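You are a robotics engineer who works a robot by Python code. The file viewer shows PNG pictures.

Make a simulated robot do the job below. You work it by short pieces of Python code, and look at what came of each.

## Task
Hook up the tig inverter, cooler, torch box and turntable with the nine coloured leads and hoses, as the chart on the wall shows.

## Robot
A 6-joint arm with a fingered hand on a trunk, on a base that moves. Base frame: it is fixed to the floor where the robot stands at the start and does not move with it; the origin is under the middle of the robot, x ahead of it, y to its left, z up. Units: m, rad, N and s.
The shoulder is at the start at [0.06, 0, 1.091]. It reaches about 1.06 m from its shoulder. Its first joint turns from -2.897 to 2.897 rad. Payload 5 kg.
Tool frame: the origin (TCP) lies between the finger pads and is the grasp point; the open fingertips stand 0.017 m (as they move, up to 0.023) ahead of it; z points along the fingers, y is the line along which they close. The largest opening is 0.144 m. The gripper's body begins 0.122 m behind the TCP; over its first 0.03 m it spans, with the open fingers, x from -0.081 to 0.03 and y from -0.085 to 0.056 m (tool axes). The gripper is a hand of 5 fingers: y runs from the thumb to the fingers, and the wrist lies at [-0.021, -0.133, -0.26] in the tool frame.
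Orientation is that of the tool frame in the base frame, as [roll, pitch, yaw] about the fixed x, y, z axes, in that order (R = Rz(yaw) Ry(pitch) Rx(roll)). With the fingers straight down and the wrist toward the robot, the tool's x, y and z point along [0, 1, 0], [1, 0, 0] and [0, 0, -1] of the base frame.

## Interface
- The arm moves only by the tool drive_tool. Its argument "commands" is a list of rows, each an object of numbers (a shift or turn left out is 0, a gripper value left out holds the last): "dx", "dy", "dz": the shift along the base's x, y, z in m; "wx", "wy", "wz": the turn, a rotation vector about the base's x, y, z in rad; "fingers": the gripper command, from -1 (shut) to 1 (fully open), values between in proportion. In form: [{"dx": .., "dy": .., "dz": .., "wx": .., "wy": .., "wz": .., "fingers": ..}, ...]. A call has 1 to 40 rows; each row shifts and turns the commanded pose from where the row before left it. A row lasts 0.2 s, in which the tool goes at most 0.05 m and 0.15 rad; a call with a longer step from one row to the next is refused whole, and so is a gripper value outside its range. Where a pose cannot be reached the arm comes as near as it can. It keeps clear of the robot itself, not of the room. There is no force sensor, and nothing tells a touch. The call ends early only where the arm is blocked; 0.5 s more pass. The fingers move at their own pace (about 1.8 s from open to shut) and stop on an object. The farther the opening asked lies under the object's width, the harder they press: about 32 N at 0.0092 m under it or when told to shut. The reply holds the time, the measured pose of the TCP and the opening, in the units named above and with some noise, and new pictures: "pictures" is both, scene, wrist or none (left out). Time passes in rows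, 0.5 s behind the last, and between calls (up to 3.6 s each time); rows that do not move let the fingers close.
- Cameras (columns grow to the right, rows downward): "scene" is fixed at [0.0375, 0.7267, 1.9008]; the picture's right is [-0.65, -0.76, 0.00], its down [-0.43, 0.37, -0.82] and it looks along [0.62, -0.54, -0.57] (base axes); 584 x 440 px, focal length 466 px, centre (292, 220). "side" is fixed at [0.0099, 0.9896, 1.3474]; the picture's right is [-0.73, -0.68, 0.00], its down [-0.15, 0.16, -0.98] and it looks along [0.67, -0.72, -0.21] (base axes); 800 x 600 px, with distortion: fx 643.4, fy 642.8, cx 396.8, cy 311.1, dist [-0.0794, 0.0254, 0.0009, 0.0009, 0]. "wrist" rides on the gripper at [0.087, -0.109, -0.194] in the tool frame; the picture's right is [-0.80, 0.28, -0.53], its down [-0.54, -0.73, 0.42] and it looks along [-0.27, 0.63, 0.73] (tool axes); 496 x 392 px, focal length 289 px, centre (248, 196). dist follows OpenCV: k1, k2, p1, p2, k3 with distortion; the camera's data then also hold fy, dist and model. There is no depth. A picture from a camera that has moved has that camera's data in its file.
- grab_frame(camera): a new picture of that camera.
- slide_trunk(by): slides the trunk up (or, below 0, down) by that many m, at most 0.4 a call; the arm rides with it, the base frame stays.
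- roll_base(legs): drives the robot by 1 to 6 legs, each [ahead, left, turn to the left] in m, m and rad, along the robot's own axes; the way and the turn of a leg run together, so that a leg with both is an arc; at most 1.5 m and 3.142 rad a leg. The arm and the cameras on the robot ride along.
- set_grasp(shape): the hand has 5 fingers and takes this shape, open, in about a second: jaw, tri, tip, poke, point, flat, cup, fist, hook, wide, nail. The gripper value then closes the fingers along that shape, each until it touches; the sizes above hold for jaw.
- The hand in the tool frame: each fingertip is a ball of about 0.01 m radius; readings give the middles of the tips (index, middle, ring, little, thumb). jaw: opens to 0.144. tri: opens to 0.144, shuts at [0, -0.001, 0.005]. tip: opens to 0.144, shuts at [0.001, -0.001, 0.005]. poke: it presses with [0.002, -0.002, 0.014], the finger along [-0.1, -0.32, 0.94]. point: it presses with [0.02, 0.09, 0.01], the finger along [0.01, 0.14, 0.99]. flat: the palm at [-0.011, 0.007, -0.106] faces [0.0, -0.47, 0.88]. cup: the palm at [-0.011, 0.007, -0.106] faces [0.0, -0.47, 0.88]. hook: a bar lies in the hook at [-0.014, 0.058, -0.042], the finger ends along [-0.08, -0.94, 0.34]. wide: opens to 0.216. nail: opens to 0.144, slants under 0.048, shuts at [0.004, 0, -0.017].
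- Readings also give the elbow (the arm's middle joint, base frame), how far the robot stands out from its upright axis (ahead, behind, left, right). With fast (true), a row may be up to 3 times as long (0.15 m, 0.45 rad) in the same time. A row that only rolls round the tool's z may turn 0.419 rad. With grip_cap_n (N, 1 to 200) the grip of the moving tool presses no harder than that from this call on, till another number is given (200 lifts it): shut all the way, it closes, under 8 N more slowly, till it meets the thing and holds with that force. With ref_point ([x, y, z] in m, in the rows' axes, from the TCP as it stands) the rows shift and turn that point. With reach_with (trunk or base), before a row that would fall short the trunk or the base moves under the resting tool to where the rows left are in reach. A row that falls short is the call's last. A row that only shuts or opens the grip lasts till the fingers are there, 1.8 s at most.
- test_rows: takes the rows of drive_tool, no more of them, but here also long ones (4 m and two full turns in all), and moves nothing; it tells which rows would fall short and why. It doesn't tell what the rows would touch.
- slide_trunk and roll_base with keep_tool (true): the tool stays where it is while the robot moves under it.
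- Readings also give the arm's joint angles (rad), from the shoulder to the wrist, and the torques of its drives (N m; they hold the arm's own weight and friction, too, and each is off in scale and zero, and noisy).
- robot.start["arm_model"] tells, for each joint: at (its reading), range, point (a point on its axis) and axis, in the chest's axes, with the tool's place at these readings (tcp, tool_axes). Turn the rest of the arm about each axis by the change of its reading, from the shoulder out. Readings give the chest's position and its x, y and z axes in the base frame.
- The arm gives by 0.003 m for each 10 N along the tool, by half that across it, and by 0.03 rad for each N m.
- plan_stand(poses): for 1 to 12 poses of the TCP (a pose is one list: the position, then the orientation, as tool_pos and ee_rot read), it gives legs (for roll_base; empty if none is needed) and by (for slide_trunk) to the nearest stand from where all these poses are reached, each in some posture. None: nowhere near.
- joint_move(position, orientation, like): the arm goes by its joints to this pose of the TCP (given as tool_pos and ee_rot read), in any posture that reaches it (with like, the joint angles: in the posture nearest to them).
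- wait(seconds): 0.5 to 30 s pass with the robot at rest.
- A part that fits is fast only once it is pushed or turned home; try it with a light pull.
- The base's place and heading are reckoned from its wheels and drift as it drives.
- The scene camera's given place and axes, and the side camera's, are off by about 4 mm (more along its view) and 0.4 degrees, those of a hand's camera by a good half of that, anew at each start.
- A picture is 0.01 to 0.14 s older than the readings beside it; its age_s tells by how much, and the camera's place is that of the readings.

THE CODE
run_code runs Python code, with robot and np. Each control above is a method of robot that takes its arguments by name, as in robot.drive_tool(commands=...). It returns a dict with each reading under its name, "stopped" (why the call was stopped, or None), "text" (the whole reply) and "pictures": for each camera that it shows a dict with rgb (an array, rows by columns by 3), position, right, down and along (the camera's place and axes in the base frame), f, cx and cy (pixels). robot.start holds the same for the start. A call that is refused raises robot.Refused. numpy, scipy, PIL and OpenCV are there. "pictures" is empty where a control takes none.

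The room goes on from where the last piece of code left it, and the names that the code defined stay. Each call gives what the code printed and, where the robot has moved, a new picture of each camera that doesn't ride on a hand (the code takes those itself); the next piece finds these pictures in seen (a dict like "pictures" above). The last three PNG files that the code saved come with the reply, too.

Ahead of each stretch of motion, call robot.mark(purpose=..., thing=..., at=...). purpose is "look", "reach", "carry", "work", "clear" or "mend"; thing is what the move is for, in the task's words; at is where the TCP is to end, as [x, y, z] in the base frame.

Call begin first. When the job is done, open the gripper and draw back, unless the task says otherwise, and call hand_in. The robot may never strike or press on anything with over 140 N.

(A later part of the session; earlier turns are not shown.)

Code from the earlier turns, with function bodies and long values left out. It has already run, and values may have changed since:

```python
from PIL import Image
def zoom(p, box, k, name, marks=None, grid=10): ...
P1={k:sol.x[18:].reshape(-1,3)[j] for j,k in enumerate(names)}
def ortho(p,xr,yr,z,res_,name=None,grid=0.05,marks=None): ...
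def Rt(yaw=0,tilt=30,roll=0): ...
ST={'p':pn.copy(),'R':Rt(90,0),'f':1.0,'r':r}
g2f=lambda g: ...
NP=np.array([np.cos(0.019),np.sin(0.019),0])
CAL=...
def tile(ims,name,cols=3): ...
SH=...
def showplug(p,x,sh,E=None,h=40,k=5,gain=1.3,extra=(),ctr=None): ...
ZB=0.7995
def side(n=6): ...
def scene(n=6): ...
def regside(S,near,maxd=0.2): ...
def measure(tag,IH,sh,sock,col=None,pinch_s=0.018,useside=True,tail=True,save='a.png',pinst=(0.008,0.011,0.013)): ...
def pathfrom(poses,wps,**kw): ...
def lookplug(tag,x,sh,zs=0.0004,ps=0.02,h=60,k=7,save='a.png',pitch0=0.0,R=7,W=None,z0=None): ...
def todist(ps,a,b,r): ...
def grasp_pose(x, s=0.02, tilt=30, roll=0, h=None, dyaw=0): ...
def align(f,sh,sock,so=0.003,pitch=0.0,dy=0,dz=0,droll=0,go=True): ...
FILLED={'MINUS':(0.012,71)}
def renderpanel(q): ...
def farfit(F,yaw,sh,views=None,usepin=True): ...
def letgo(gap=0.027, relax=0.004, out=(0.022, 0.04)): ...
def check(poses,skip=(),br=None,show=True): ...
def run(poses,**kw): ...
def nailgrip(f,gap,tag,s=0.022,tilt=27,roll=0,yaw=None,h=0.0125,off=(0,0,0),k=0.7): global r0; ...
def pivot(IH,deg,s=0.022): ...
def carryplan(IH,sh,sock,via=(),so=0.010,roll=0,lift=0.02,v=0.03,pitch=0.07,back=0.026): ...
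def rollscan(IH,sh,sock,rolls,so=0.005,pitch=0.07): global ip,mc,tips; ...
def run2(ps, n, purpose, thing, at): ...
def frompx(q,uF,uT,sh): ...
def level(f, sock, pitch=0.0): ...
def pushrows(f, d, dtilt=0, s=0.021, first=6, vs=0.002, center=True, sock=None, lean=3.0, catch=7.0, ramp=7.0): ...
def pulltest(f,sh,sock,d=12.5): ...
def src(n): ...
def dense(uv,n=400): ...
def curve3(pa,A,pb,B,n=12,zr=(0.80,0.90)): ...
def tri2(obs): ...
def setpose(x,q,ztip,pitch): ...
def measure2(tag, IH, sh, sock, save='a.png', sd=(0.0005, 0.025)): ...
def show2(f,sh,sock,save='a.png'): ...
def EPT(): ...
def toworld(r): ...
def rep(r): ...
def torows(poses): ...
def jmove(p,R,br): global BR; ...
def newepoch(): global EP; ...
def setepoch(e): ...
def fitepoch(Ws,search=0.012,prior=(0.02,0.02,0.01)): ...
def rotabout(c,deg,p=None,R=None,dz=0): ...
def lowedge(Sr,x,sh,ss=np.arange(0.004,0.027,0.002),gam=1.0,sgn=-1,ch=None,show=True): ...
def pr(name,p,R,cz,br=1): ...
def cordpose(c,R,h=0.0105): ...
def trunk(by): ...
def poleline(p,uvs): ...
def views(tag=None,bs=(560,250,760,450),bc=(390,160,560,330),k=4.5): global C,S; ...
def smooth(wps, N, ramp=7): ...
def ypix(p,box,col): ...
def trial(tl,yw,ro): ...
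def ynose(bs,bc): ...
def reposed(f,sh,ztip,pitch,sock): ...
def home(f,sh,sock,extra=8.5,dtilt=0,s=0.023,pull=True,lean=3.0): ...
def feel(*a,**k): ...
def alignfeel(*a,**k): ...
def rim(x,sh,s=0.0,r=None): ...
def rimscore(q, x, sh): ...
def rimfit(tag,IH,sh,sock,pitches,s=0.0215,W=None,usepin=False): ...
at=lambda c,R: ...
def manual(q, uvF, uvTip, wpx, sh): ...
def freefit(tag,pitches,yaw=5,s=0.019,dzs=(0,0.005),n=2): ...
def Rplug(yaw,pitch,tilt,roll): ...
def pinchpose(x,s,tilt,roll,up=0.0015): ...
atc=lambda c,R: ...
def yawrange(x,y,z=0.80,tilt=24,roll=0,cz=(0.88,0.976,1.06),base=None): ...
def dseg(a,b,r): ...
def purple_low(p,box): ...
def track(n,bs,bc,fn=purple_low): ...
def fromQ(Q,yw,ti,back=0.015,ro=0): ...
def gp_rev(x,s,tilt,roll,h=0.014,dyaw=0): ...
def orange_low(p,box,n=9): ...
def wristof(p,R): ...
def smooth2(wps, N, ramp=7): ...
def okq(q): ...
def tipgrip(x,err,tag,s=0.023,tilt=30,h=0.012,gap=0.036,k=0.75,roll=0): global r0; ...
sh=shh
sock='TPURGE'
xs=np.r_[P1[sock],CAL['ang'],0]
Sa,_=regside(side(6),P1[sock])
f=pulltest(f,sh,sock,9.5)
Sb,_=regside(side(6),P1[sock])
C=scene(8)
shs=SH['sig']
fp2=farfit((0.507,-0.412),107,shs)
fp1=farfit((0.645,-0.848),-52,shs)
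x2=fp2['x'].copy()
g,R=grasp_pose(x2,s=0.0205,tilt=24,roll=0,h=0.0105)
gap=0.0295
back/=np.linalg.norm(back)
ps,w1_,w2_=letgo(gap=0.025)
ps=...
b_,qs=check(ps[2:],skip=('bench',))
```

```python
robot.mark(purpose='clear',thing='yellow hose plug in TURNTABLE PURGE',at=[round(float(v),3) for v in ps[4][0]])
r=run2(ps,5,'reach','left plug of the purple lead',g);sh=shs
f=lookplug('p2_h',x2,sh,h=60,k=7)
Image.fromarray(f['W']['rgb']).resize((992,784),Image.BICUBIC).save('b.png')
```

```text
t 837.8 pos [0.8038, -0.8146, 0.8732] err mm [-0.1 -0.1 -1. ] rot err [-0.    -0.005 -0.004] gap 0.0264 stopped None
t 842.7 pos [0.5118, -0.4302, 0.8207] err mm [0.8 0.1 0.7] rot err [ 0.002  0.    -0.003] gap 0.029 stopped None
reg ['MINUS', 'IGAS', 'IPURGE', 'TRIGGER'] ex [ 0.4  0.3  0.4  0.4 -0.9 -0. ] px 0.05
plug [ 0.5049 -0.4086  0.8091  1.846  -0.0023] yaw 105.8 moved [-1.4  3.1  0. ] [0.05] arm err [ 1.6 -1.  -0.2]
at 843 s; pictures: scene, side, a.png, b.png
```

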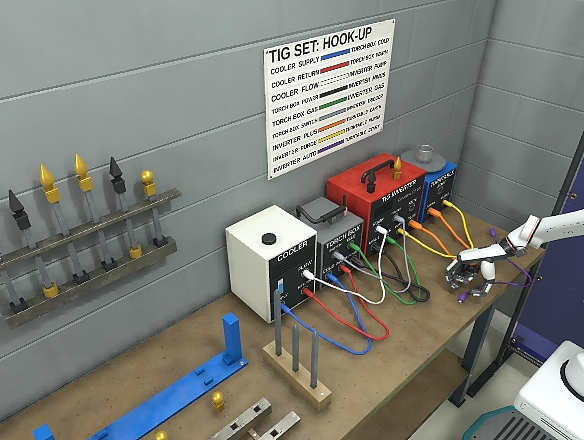

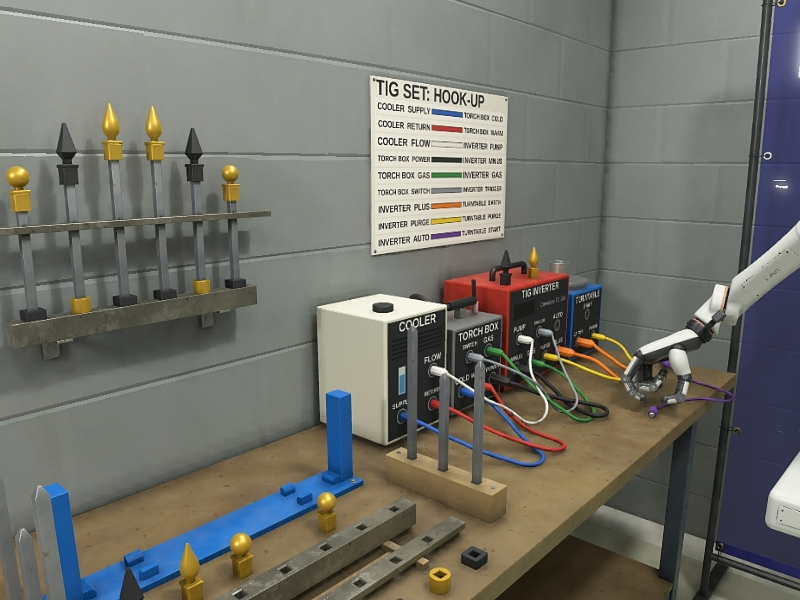

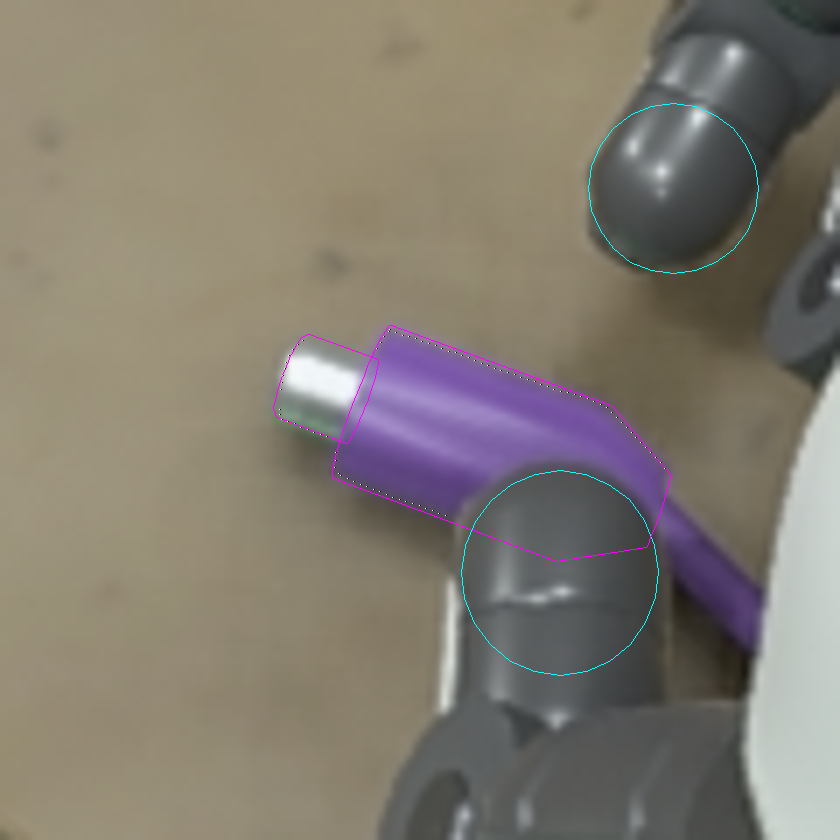

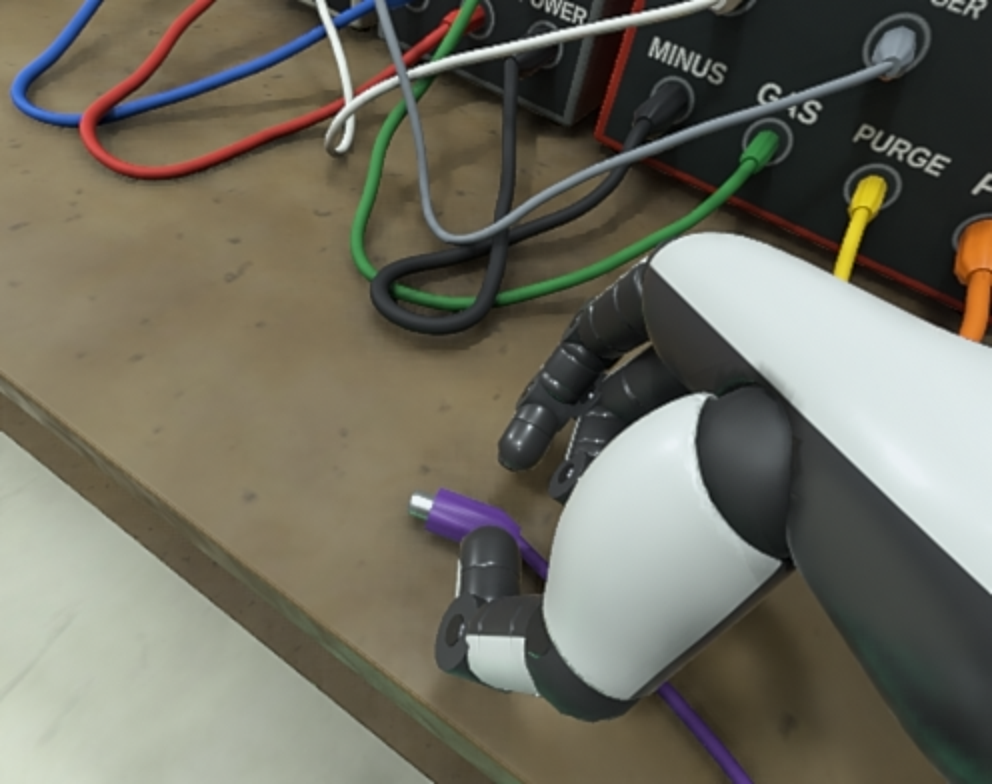

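```python
fg=nailgrip(f,gap,'p2_g',s=0.0205,tilt=24,roll=0,yaw=106,h=0.0105)
```

```text
rows 5 clear (0.2484, 'inv', 53, 0) J4 0.84..0.91 J5 0.89..0.93 J6 -1.65..-1.59 elbow 2.38..2.40 maxstep 0.03
t 845.0 pos [0.509, -0.4243, 0.7941] err mm [1.6 0.4 0.4] rot err [-0.    -0.002  0.005] gap 0.0157 stopped None
tips [[0.0041, 0.0166, -0.0164], [0.0024, -0.0202, -0.0171]] force [-0.2 -0.5  2.1]
reg ['MINUS', 'IGAS', 'IPURGE'] ex [ 0.4 -0.1 -0.3 -0.1  0.3 -0.2] px 0.04
plug [ 0.5043 -0.4084  0.8097  1.8459 -0.0126] yaw 105.8 moved [-0.6  0.2  0.6] [0.14] arm err [2.9 0.1 0.5]
tips over bench mm [11.4 11.3]
IH [22.  -1.3 -7.1] [0.9077 0.0107 0.4195]
at 845 s; pictures: scene, side, a.png
```

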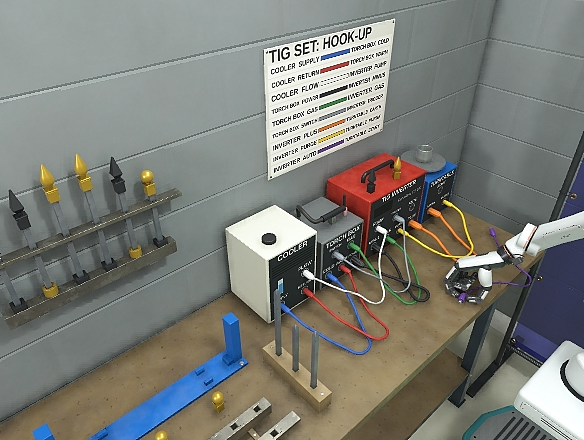

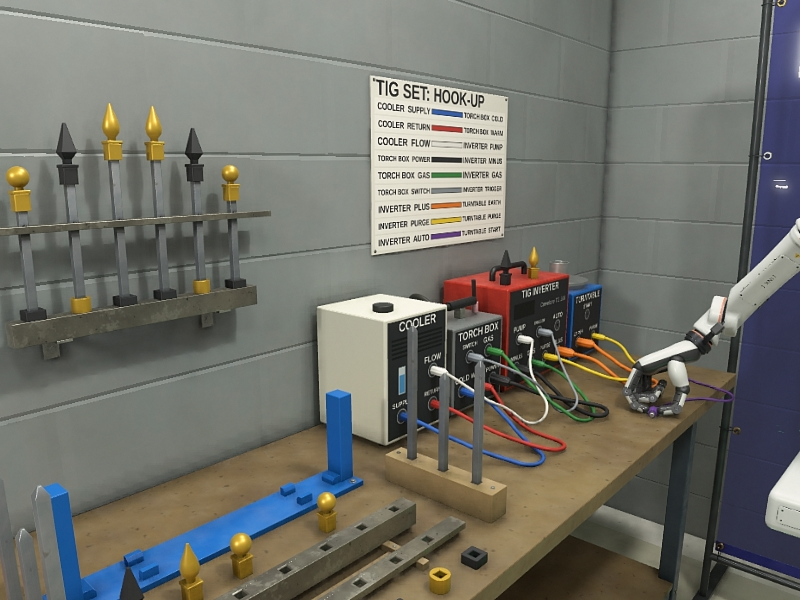

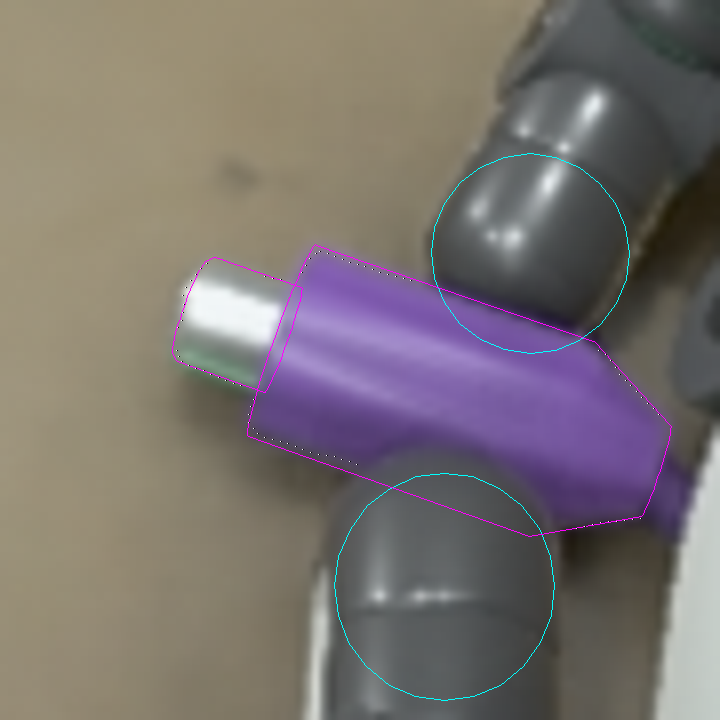

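```python
sock='AUTO';IH=pivot(fg['IH'],5,0.0205)
rollscan(IH,sh,sock,(26,30,34),so=0.010,pitch=0.02)
via=[((0.545,-0.44,0.90),Rt(92,22,10)),((0.66,-0.52,0.965),Rt(35,23,22))]
ps=carryplan(IH,sh,sock,via=via,so=0.010,roll=31,pitch=0.03,v=0.035,back=0.04)
b_,qs=check(ps[2:]);print(qs[:,[1,3,4,5,6]].round(2)[::3])
pe=[(p,R_,g2f(0.012)) for p,R_,_ in ps]+[(ps[-1][0]+NP*0.024,ps[-1][1],g2f(0.027))]
print([todist(pe,P1[k],P1[k]-NP*0.055,0.011) for k in('TRIGGER','PLUS','EARTH')],todist(pe,np.array([0.888,-0.499,1.069]),np.array([0.888,-0.499,1.19]),0.015),todist(pe,P1['TRIGGER']-NP*0.04,np.array([0.66,-0.33,0.83]),0.003))
```

```text
26 [ 2.1 21.4 26. ] side [ 3.1  1.9  0.1 -3.2  9.7 14.5] scene [-3.4 -5.9]
rows 1 clear (0.0039, 'inv', 0, 0) J4 -0.52..-0.52 J5 1.23..1.23 J6 1.29..1.29 elbow 1.21..1.21 maxstep 0.00
30 [ 2.2 21.5 30. ] side [ 5.9  4.3  2.4 -1.4  9.9 14.5] scene [-3.9 -6.4]
rows 1 clear (0.0039, 'inv', 0, 0) J4 -0.44..-0.44 J5 1.25..1.25 J6 1.23..1.23 elbow 1.19..1.19 maxstep 0.00
34 [ 2.3 21.6 34. ] side [ 8.1  6.4  3.9 -0.5 10.1 14.5] scene [-3.7 -6.1]
rows 1 clear (0.0039, 'inv', 0, 0) J4 -0.36..-0.36 J5 1.27..1.27 J6 1.18..1.18 elbow 1.17..1.17 maxstep 0.00
end [ 0.8096 -0.5648  0.9187] [ 2.6 22.2 30.9]
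rows 23 clear (0.0038, 'inv', 0, 22) J4 -0.41..0.79 J5 0.90..1.23 J6 -1.48..1.24 elbow 1.20..2.37 maxstep 0.25
rows 22 clear (0.0264, 'inv', 0, 21) J4 -0.39..0.79 J5 0.90..1.19 J6 -1.48..1.24 elbow 1.31..2.37 maxstep 0.25
[[-0.06  2.37  0.79  0.91 -1.48]
 [-0.11  2.17  0.4   0.94 -0.82]
 [-0.09  2.06  0.22  0.9  -0.28]
 [-0.03  1.92 -0.03  0.93  0.27]
 [ 0.11  1.75 -0.24  1.02  0.76]
 [ 0.31  1.54 -0.34  1.09  1.14]
 [ 0.43  1.4  -0.38  1.15  1.24]
 [ 0.49  1.31 -0.39  1.19  1.23]]
[0.041, 0.0403, 0.0766] 0.0599 0.0518
at 845 s; pictures: none, as the robot has not moved
```

```python
robot.mark(purpose='carry',thing='purple lead plug to INVERTER AUTO',at=[round(float(v),3) for v in ps[-1][0]])
r=run(ps,grip_cap_n=200)
f=measure('p2_m1',IH,sh,sock,useside=False,pinch_s=0.0205)
_=lowedge(f['S'],f['x'],sh,ch=(0.5,-1,0.5))
_=lowedge(f['S'],f['x'],sh)
```

```text
t 850.9 pos [0.8106, -0.5648, 0.9186] err mm [ 1.   0.  -0.1] rot err [-0.002 -0.004  0.001] gap 0.0122 stopped None
photo reg n 1527 ex [ 1.9 -0.1 -0.3  1.  -1.  -0.8] corr 0.925
wrist only [-7.   2.6  0.5] [3.8 2. ] [0.09] 63.5
tool tilt 18.9 fingers [[0.004, 0.0158, -0.0159], [0.0045, -0.0181, -0.0192]] arm err [2.8 0.3 0.5]
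[-2.5 -2.7 -2.6 -2.5 -2.6 -2.9 -3.1 -2.3 -1.9 -1.6 -1.4 -1.2] at face -3.2 mm, pitch corr -3.7 deg, mean -2.3
[-3.  -2.8 -2.6 -2.5 -2.2  5.5 -6.9 -1.1 -5.8 -5.9 -5.9 -6.3] at face -0.3 mm, pitch corr 11.3 deg, mean -3.3
at 851 s; pictures: scene, side, a.png
```

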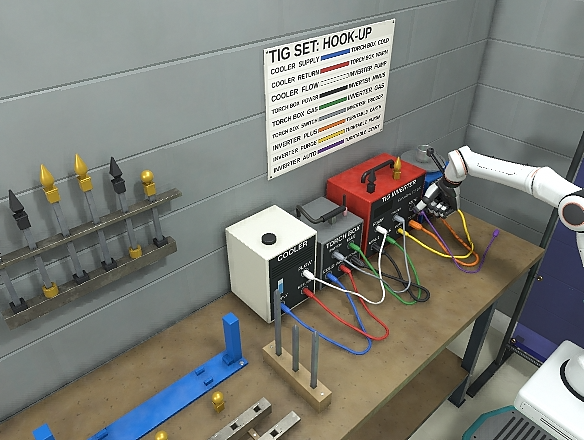

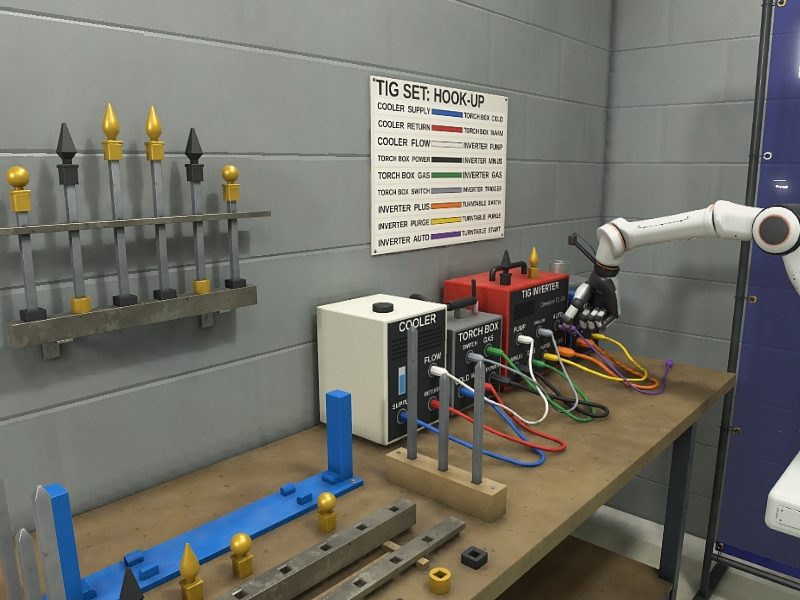

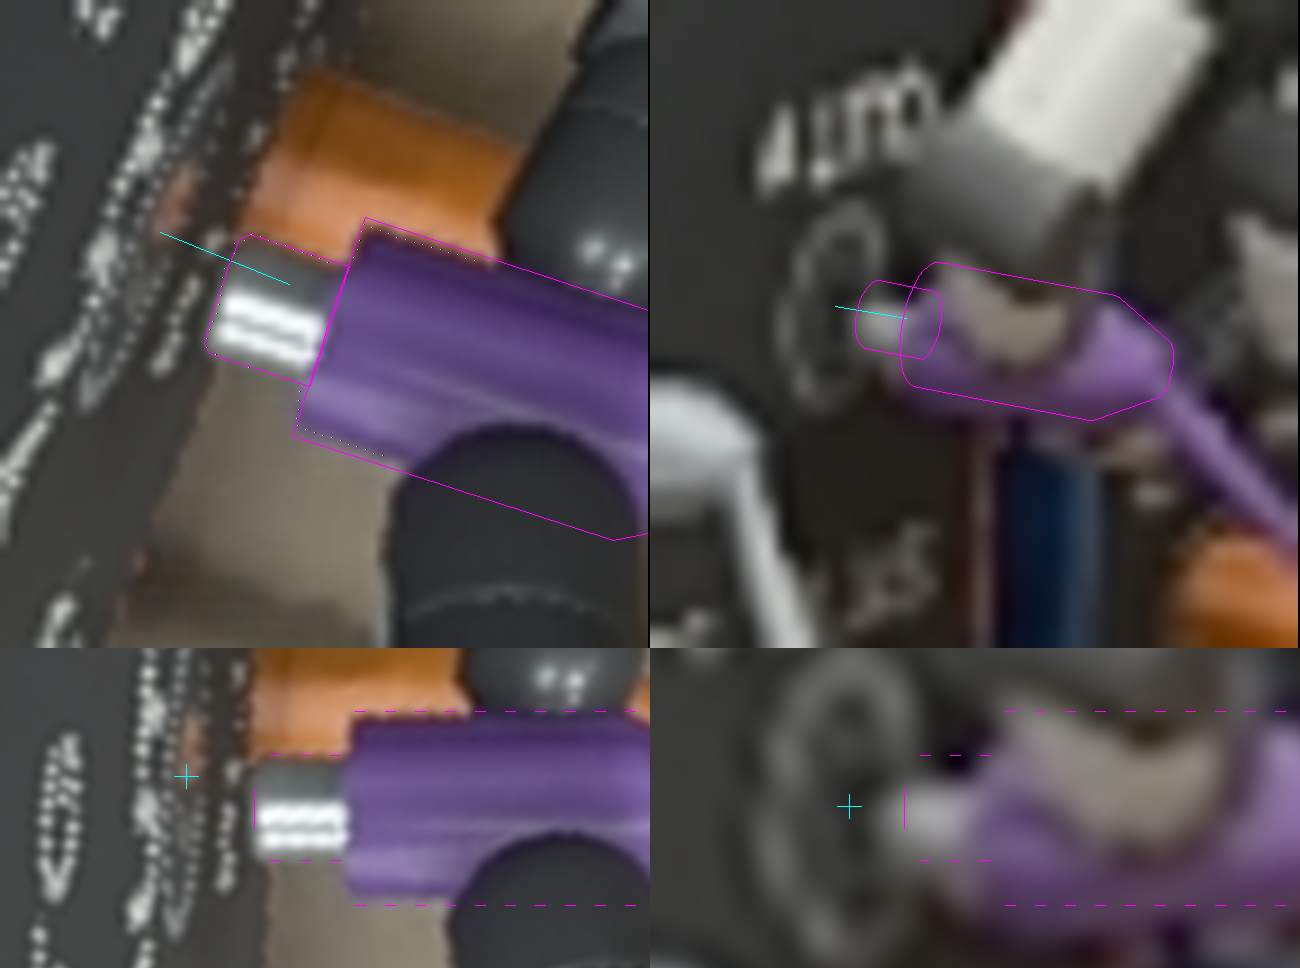

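```python
Sr,_=regside(side(8),P1[sock]);f['S']=Sr
G={};ims=[]
for zt,pt in ((-2.0,0),(-2.8,-1),(-3.6,-2),(-2.8,-3)):
    G[zt,pt]=g_=reposed(f,sh,zt,pt,sock);lowedge(Sr,g_['x'],sh,ch=(0.5,-1,0.5))
    ims.append(showplug(Sr,g_['x'],sh,None,h=15,k=20))
tile(ims,'a.png',2)
```

```text
tip [-6.9  2.7 -2. ] [3.9 0. ]
[-0.2 -0.8 -0.9 -1.1 -1.2 -1.2 -1.4 -1.3 -0.9 -0.8 -0.3  0.7] at face -1.2 mm, pitch corr -1.6 deg, mean -0.8
tip [-6.9  2.8 -2.8] [ 3.9 -1. ]
[ 0.2 -0.3 -0.5 -0.6 -0.7 -0.8 -1.1 -0.9 -0.6 -0.6  0.   0.9] at face -0.7 mm, pitch corr -0.9 deg, mean -0.4
tip [-6.9  2.8 -3.6] [ 4. -2.]
[ 0.7  0.2  0.  -0.2 -0.3 -0.5 -0.7 -0.6 -0.3 -0.3  0.2  1.1] at face -0.1 mm, pitch corr -0.1 deg, mean -0.1
tip [-6.9  2.8 -2.8] [ 4. -3.]
[-0.4 -0.8 -1.  -1.3 -1.5 -1.7 -2.  -1.8 -1.7 -1.6 -1.  -0.2] at face -1.1 mm, pitch corr 0.7 deg, mean -1.3
at 851 s; pictures: a.png
```

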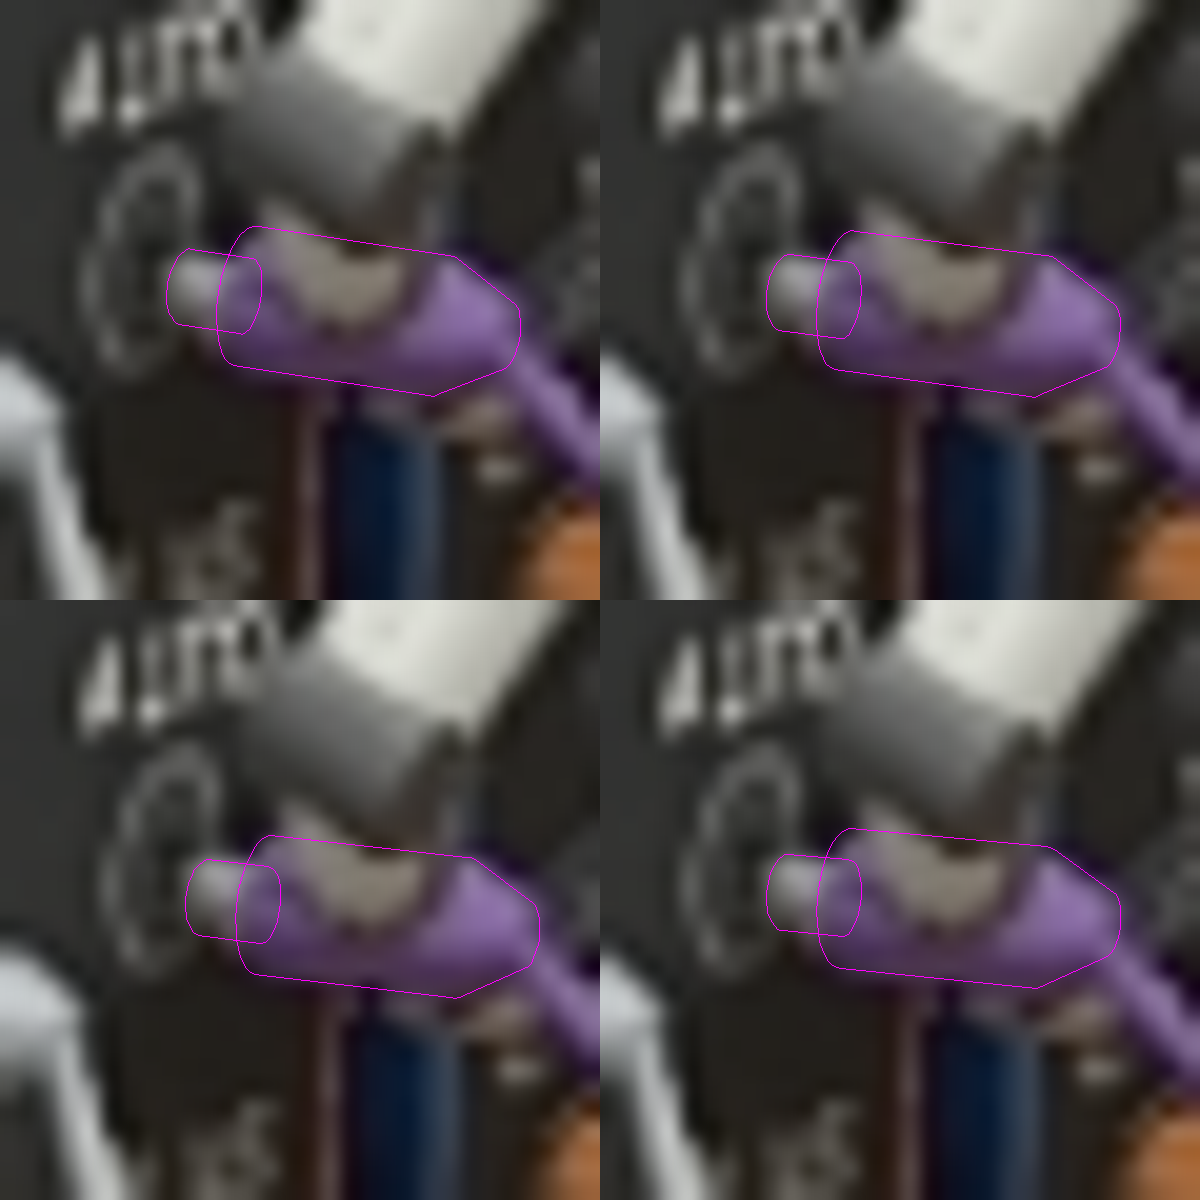

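```python
g_=G[-2.8,-1]
r=align(g_,sh,sock,so=0.0035,pitch=0.01)
f=measure2('p2_m2',g_['IH'],sh,sock)
_=lowedge(f['S'],f['x'],sh,ch=(0.5,-1,0.5))
```

```text
rows 5 clear (0.007, 'inv', 0, 4) J4 -0.42..-0.40 J5 1.15..1.19 J6 1.27..1.34 elbow 1.25..1.33 maxstep 0.08
t 852.3 pos [0.8142, -0.566, 0.9217] err mm [ 0.5 -0.5  1. ] rot err [-0.     0.001  0.002] gap 0.0122 stopped None
photo reg n 1699 ex [ 1.2  0.3  1.   1.  -0.8  0.3] corr 0.927
tip [-4.1 -0.   1.4] [0.  1.7] if no slip [-3.9 -0.   0.8] [0.15] arm err [2.4 0.1 1.4]
[-0.1 -0.3 -0.9 -1.4 -1.6 -1.6 -1.4 -0.9 -0.3 -0.1  0.   0.7] at face -1.3 mm, pitch corr -2.5 deg, mean -0.7
at 852 s; pictures: scene, side, a.png
```

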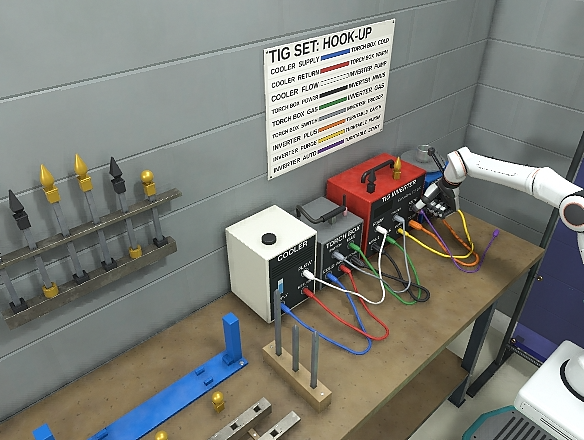

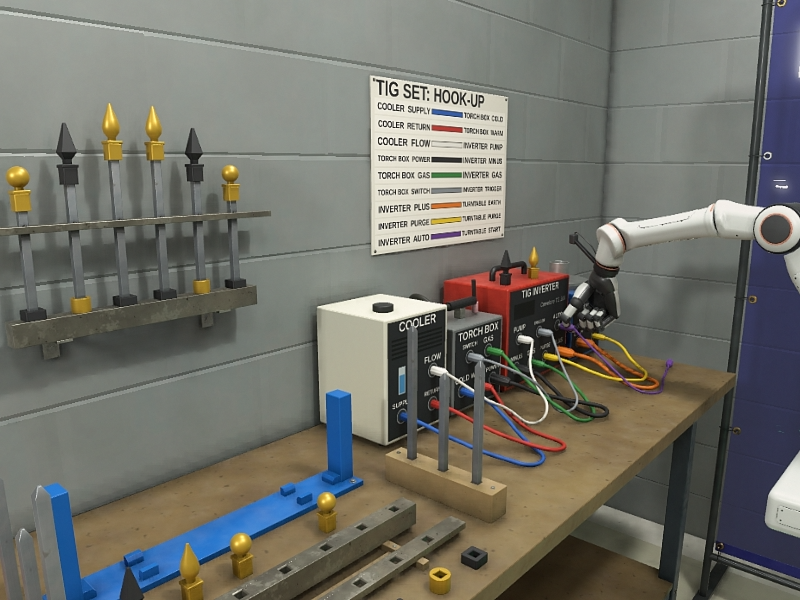

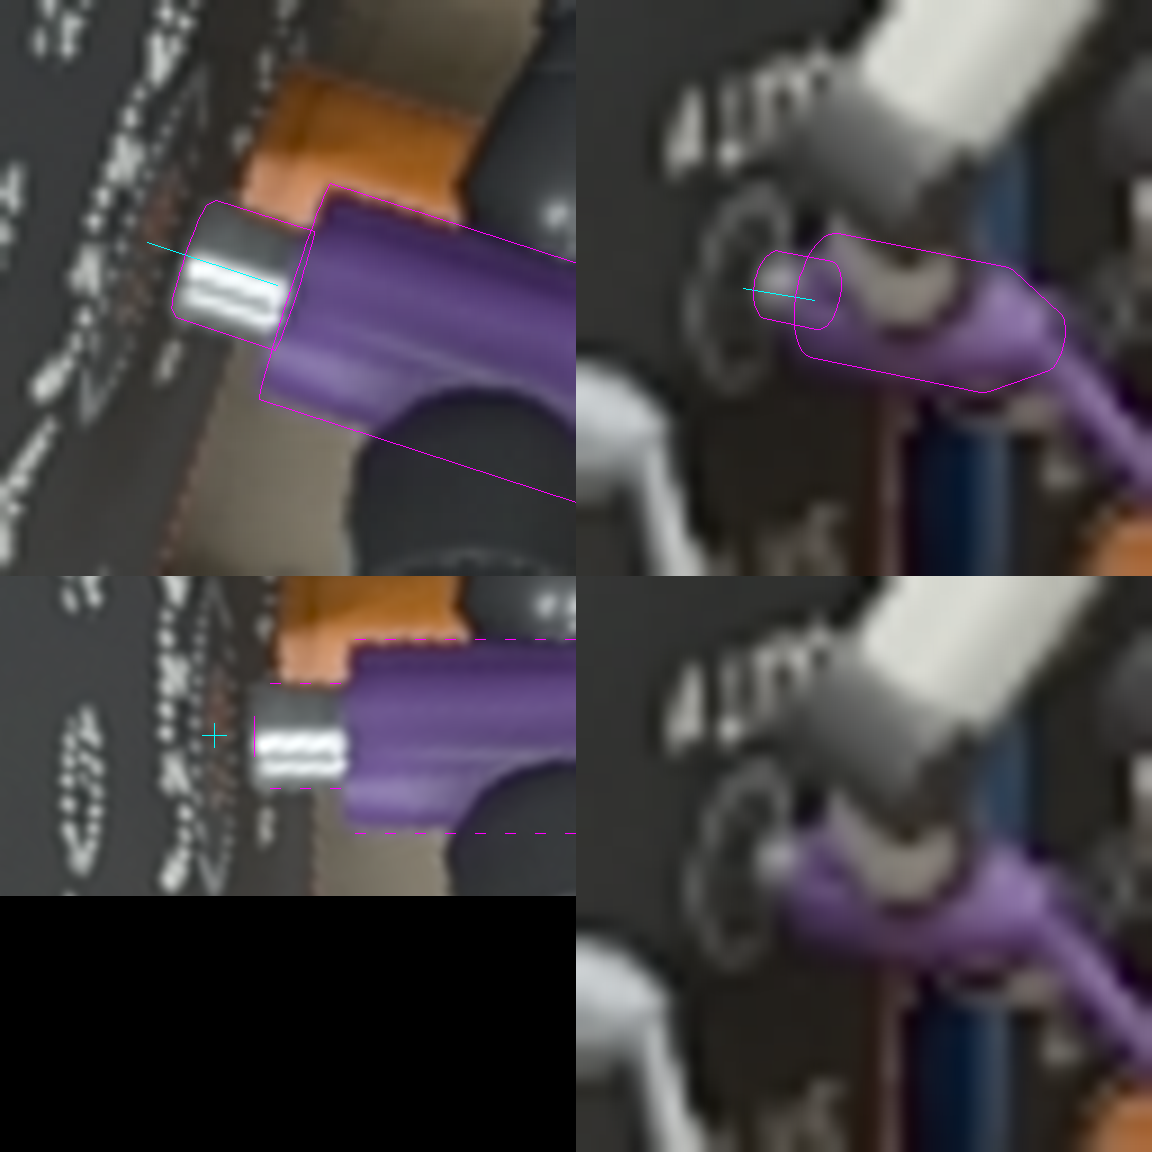

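```python
robot.mark(purpose='work',thing='push purple lead plug into INVERTER AUTO',at=[round(float(v),3) for v in ST['p']+NP*0.014])
f=feel(f,sh,sock,dy=0.0,dz=-0.6,depth=3.4)
```

```text
t 853.7 pos [0.8225, -0.5659, 0.9201] err mm [ 1.3 -0.5  0. ] rot err [-0.     0.001  0.002] gap 0.0119 stopped None
photo reg n 1109 ex [ 0.6  1.1  0.1  0.8 -0.2  0.9] corr 0.919
face-socket [-7.4 -0.2  0.2] tip [2.2 0.  0.6] face if no slip [-7.1 -0.6  0. ] [1.2 2.5] [0.07]
fingers [[0.004, 0.0158, -0.0159], [0.0027, -0.0188, -0.0184]] arm err [ 1.5 -0.4  0.9] force [-2.5  0.5  0.1]
at 854 s; pictures: scene, side, a.png
```

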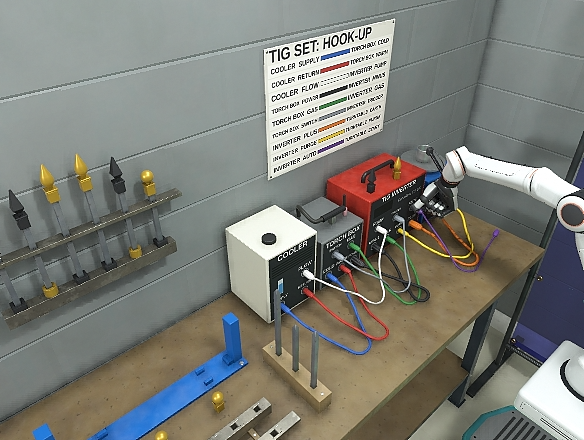

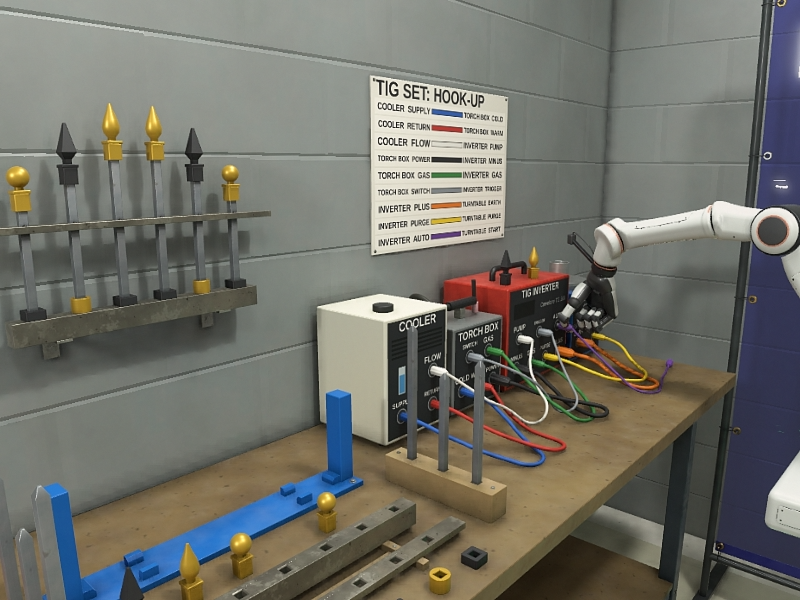

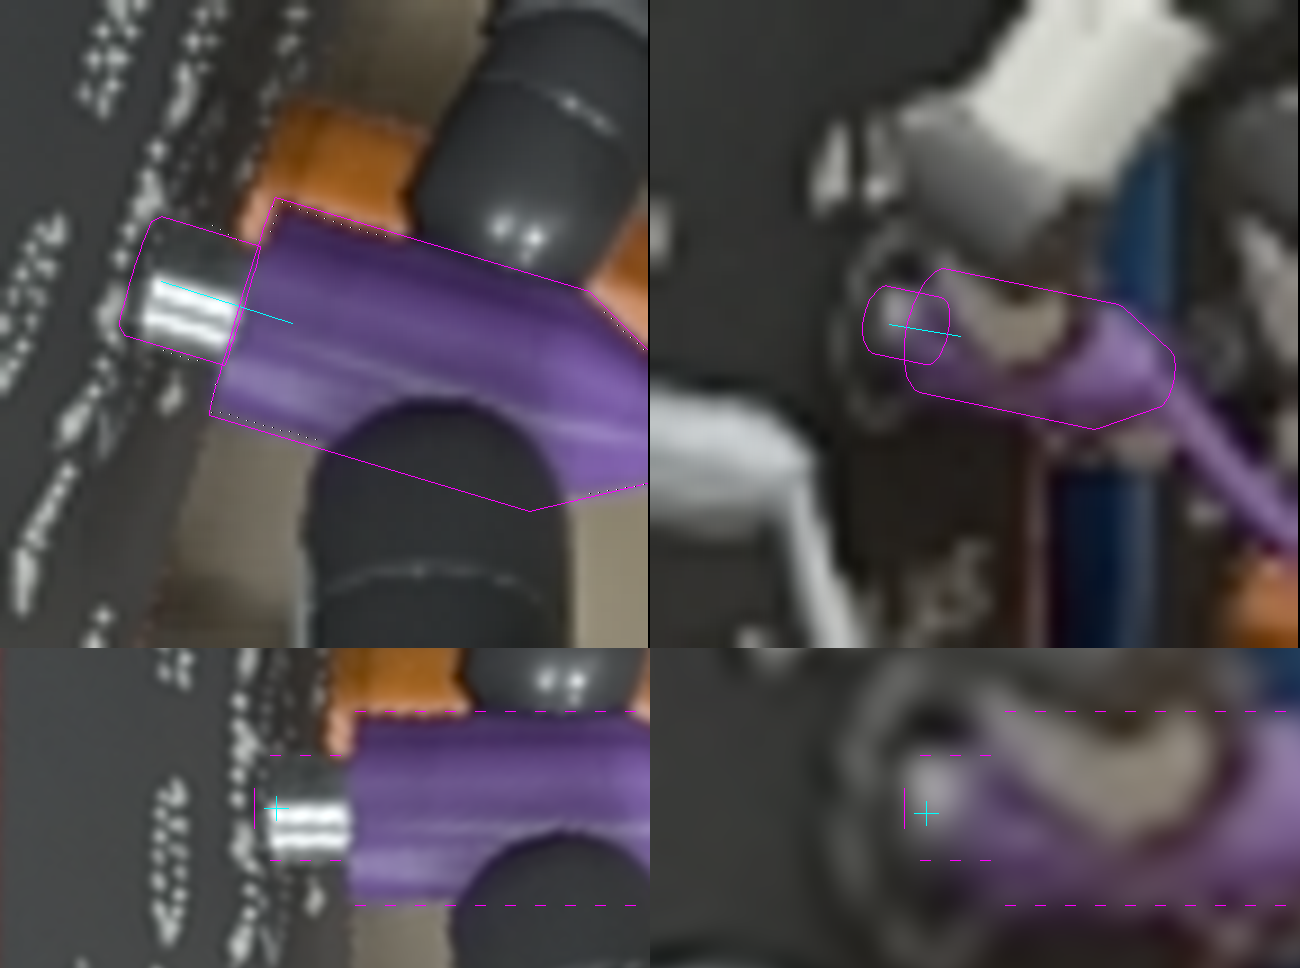

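```python
f=home(level(f,sock,0.015),sh,sock,s=0.0205,extra=7,lean=2)
```

```text
push [14.4  2.2  1.7] standing lag 0.0
t 855.5 pos [0.8301, -0.5659, 0.921] err mm [-5.4 -3.  -0.7] rot err [ 0.002  0.004 -0.005] gap 0.0124 stopped None
photo reg n 294 ex [-0.1 -0.2  0.6 -0.5  0.1  0.5] corr 0.867
face-socket [ 0.1 -0.4  0.3] tip [ 9.7 -0.2  0.4] face if no slip [1.1 0.1 0.2] [1.  0.8] [0.11]
fingers [[0.004, 0.0158, -0.0159], [0.0015, -0.0172, -0.0178]] arm err [-4.4 -2.2 -0.3] force [-19.9  -1.9  -0.1]
t 856.7 pos [0.827, -0.5648, 0.9203] err mm [ 0.9 -0.  -0.1] rot err [-0.002  0.003  0.001] gap 0.0115 stopped None
photo reg n 500 ex [ 0.3  0.6 -0.5  0.7  0.  -0.4] corr 0.884
face-socket [-0.3 -0.5 -1.3] tip [ 9.3 -0.3 -0.9] face if no slip [-2.2 -0.5 -1. ] [1.4 1.9] [0.08]
fingers [[0.0067, 0.0145, -0.0166], [0.0035, -0.0175, -0.0191]] arm err [ 2.6 -0.7 -0.3] force [ 1.9  0.2 -0.7]
at 857 s; pictures: scene, side, b.png, a.png
```

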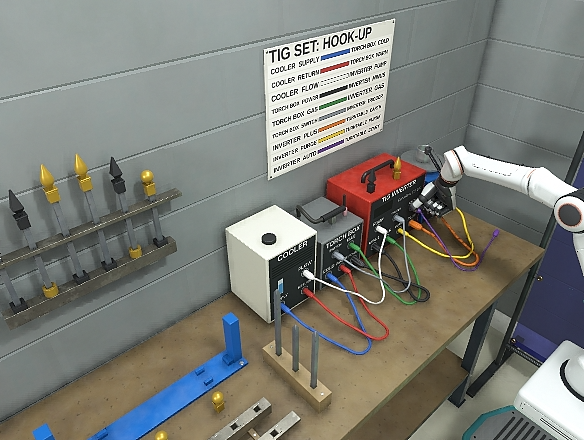

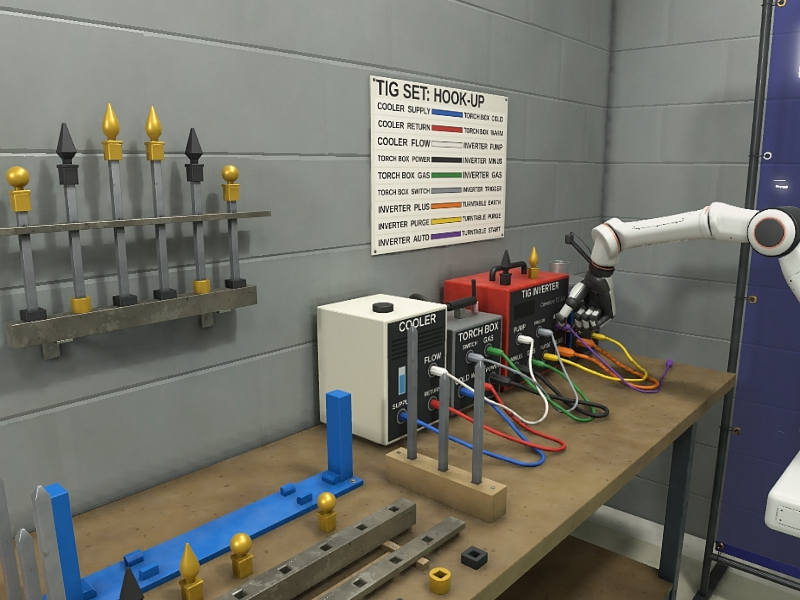

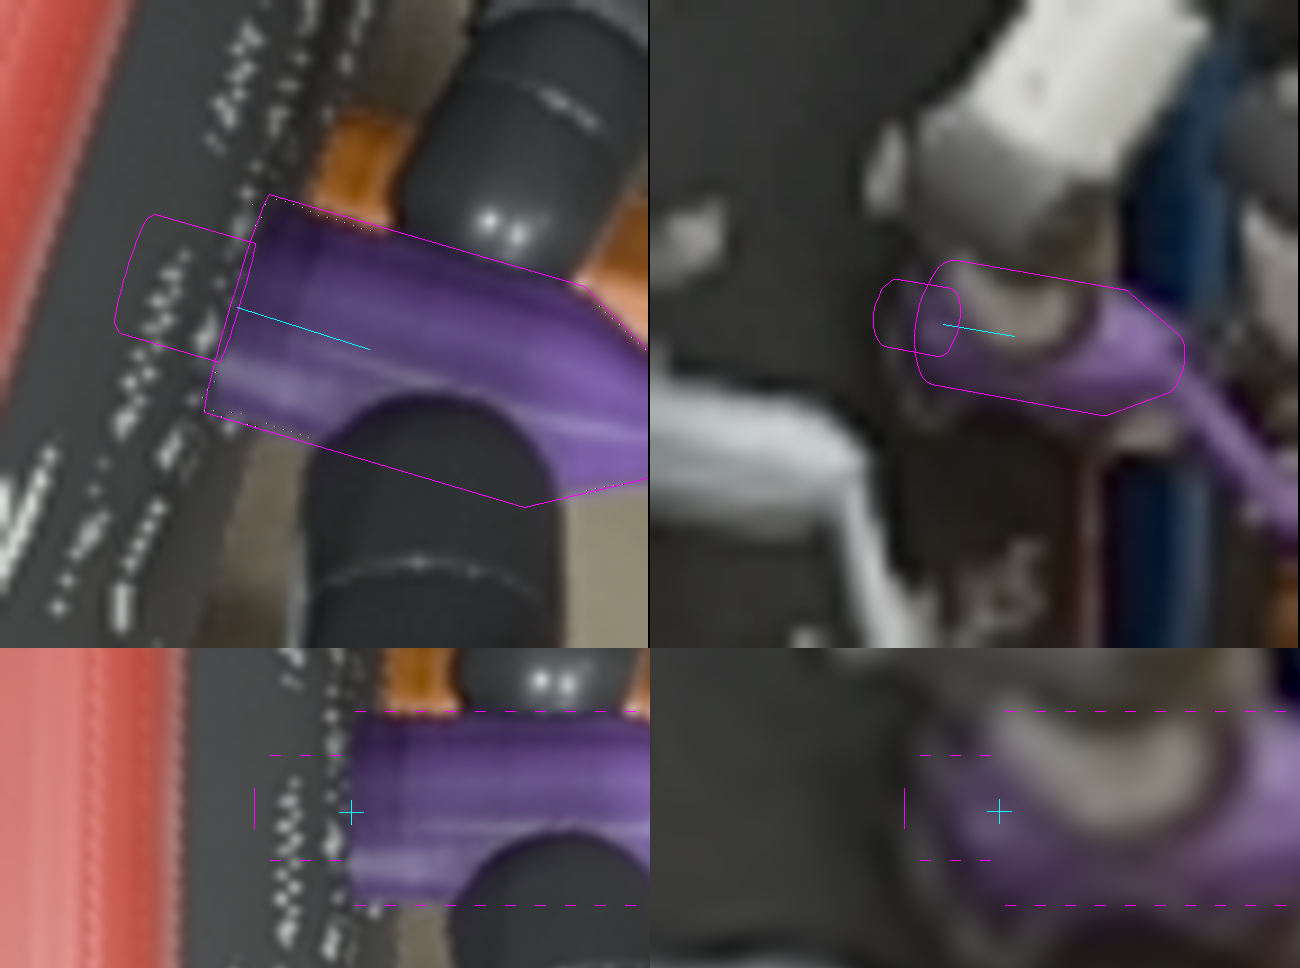

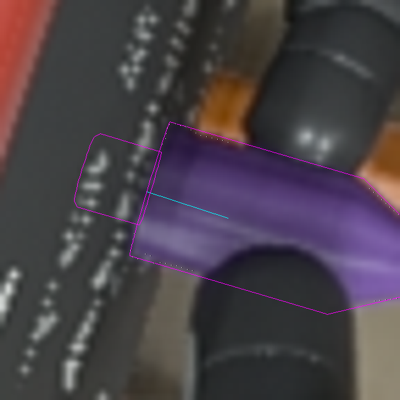

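```python
S=side(10);C=scene(10)
ortho(C,(0.45,0.87),(-0.92,-0.45),ZB+0.0097,0.0005,'a.png');zoom(S,(600,330,720,410),9,'c.png',grid=10)
fp1=farfit((0.628,-0.845),-85,shs);tile(fp1['ims'],'b.png',2)
```

```text
[ 0.6203 -0.8312  0.8091 -1.4858  0.0004] yaw -85.1 [0.16, 0.2]
at 857 s; pictures: a.png, c.png, b.png
```

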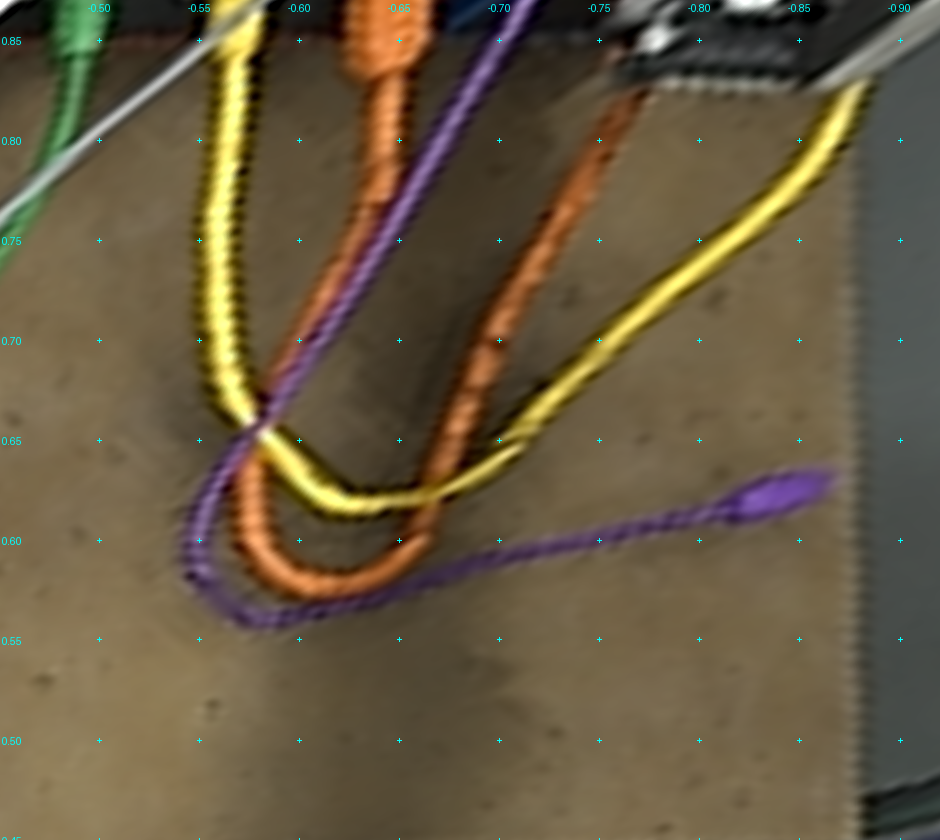

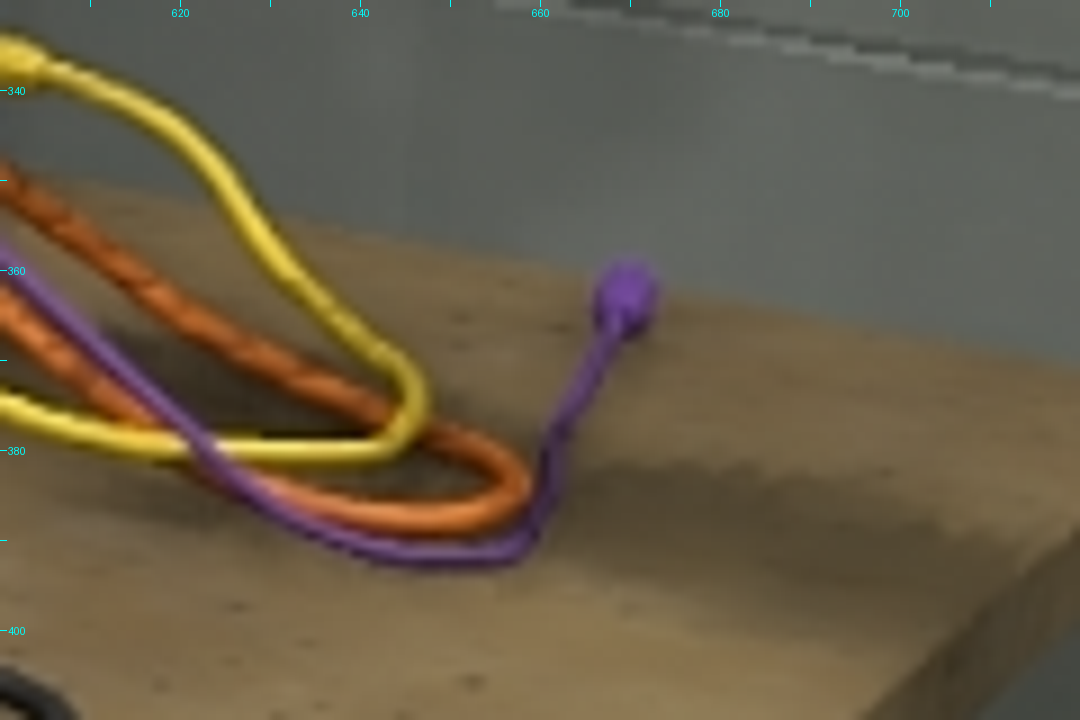

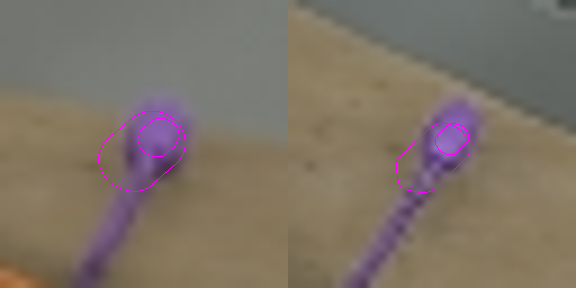

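```python
x1=np.r_[0.627,-0.853,ZB+0.0097,np.radians(-77),0]
g,R=grasp_pose(x1,s=0.0215,tilt=25,roll=0,h=0.0105);gap=0.0295;pr('p1',g,R,(0.947,))
back=-R[:,0]*[1,1,0];back/=np.linalg.norm(back)
ps,w1_,w2_=letgo()
ps=pathfrom(ps,[w1_,w2_,(np.array([0.70,-0.72,0.965]),Rt(-38,24,14),gap),(g+back*0.008+[0,0,0.066],R,gap),(g+back*0.002+[0,0,0.026],R,gap,0.012)],v=0.04,vstart=0.006,vend=0.005,w=0.14)
b_,qs=check(ps[2:],skip=('bench',));print(len(ps));print(qs[:,[1,3,4,5,6]].round(2)[::3])
yl=[(0.805,-0.807,0.859),(0.75,-0.79,0.85),(0.69,-0.735,0.825),(0.635,-0.68,0.815)]
print([todist(ps+[(g,R,g2f(gap))],np.array(a),np.array(b),0.004) for a,b in zip(yl,yl[1:])],todist(ps[4:],P1['AUTO']-NP*0.04,np.array([0.62,-0.55,0.82]),0.003))
```

```text
p1       [ 0.62 -0.84  0.8 ] [-77.  25.  -0.] el 1.20 J4 -1.26 J5 1.88 J6  2.27  
rows 19 clear (0.0138, 'inv', 0, 0) J4 -1.32..-0.41 J5 1.19..2.01 J6 1.29..2.22 elbow 1.17..1.44 maxstep 0.14
21
[[ 0.51  1.27 -0.42  1.19  1.32]
 [ 0.4   1.37 -0.45  1.21  1.33]
 [ 0.34  1.44 -0.79  1.34  1.71]
 [ 0.4   1.41 -1.06  1.58  1.96]
 [ 0.61  1.28 -1.24  1.86  2.11]
 [ 0.74  1.17 -1.32  2.    2.16]
 [ 0.78  1.19 -1.28  1.93  2.22]]
[0.0468, 0.0332, 0.0482] 0.0218
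at 857 s; pictures: none, as the robot has not moved
```

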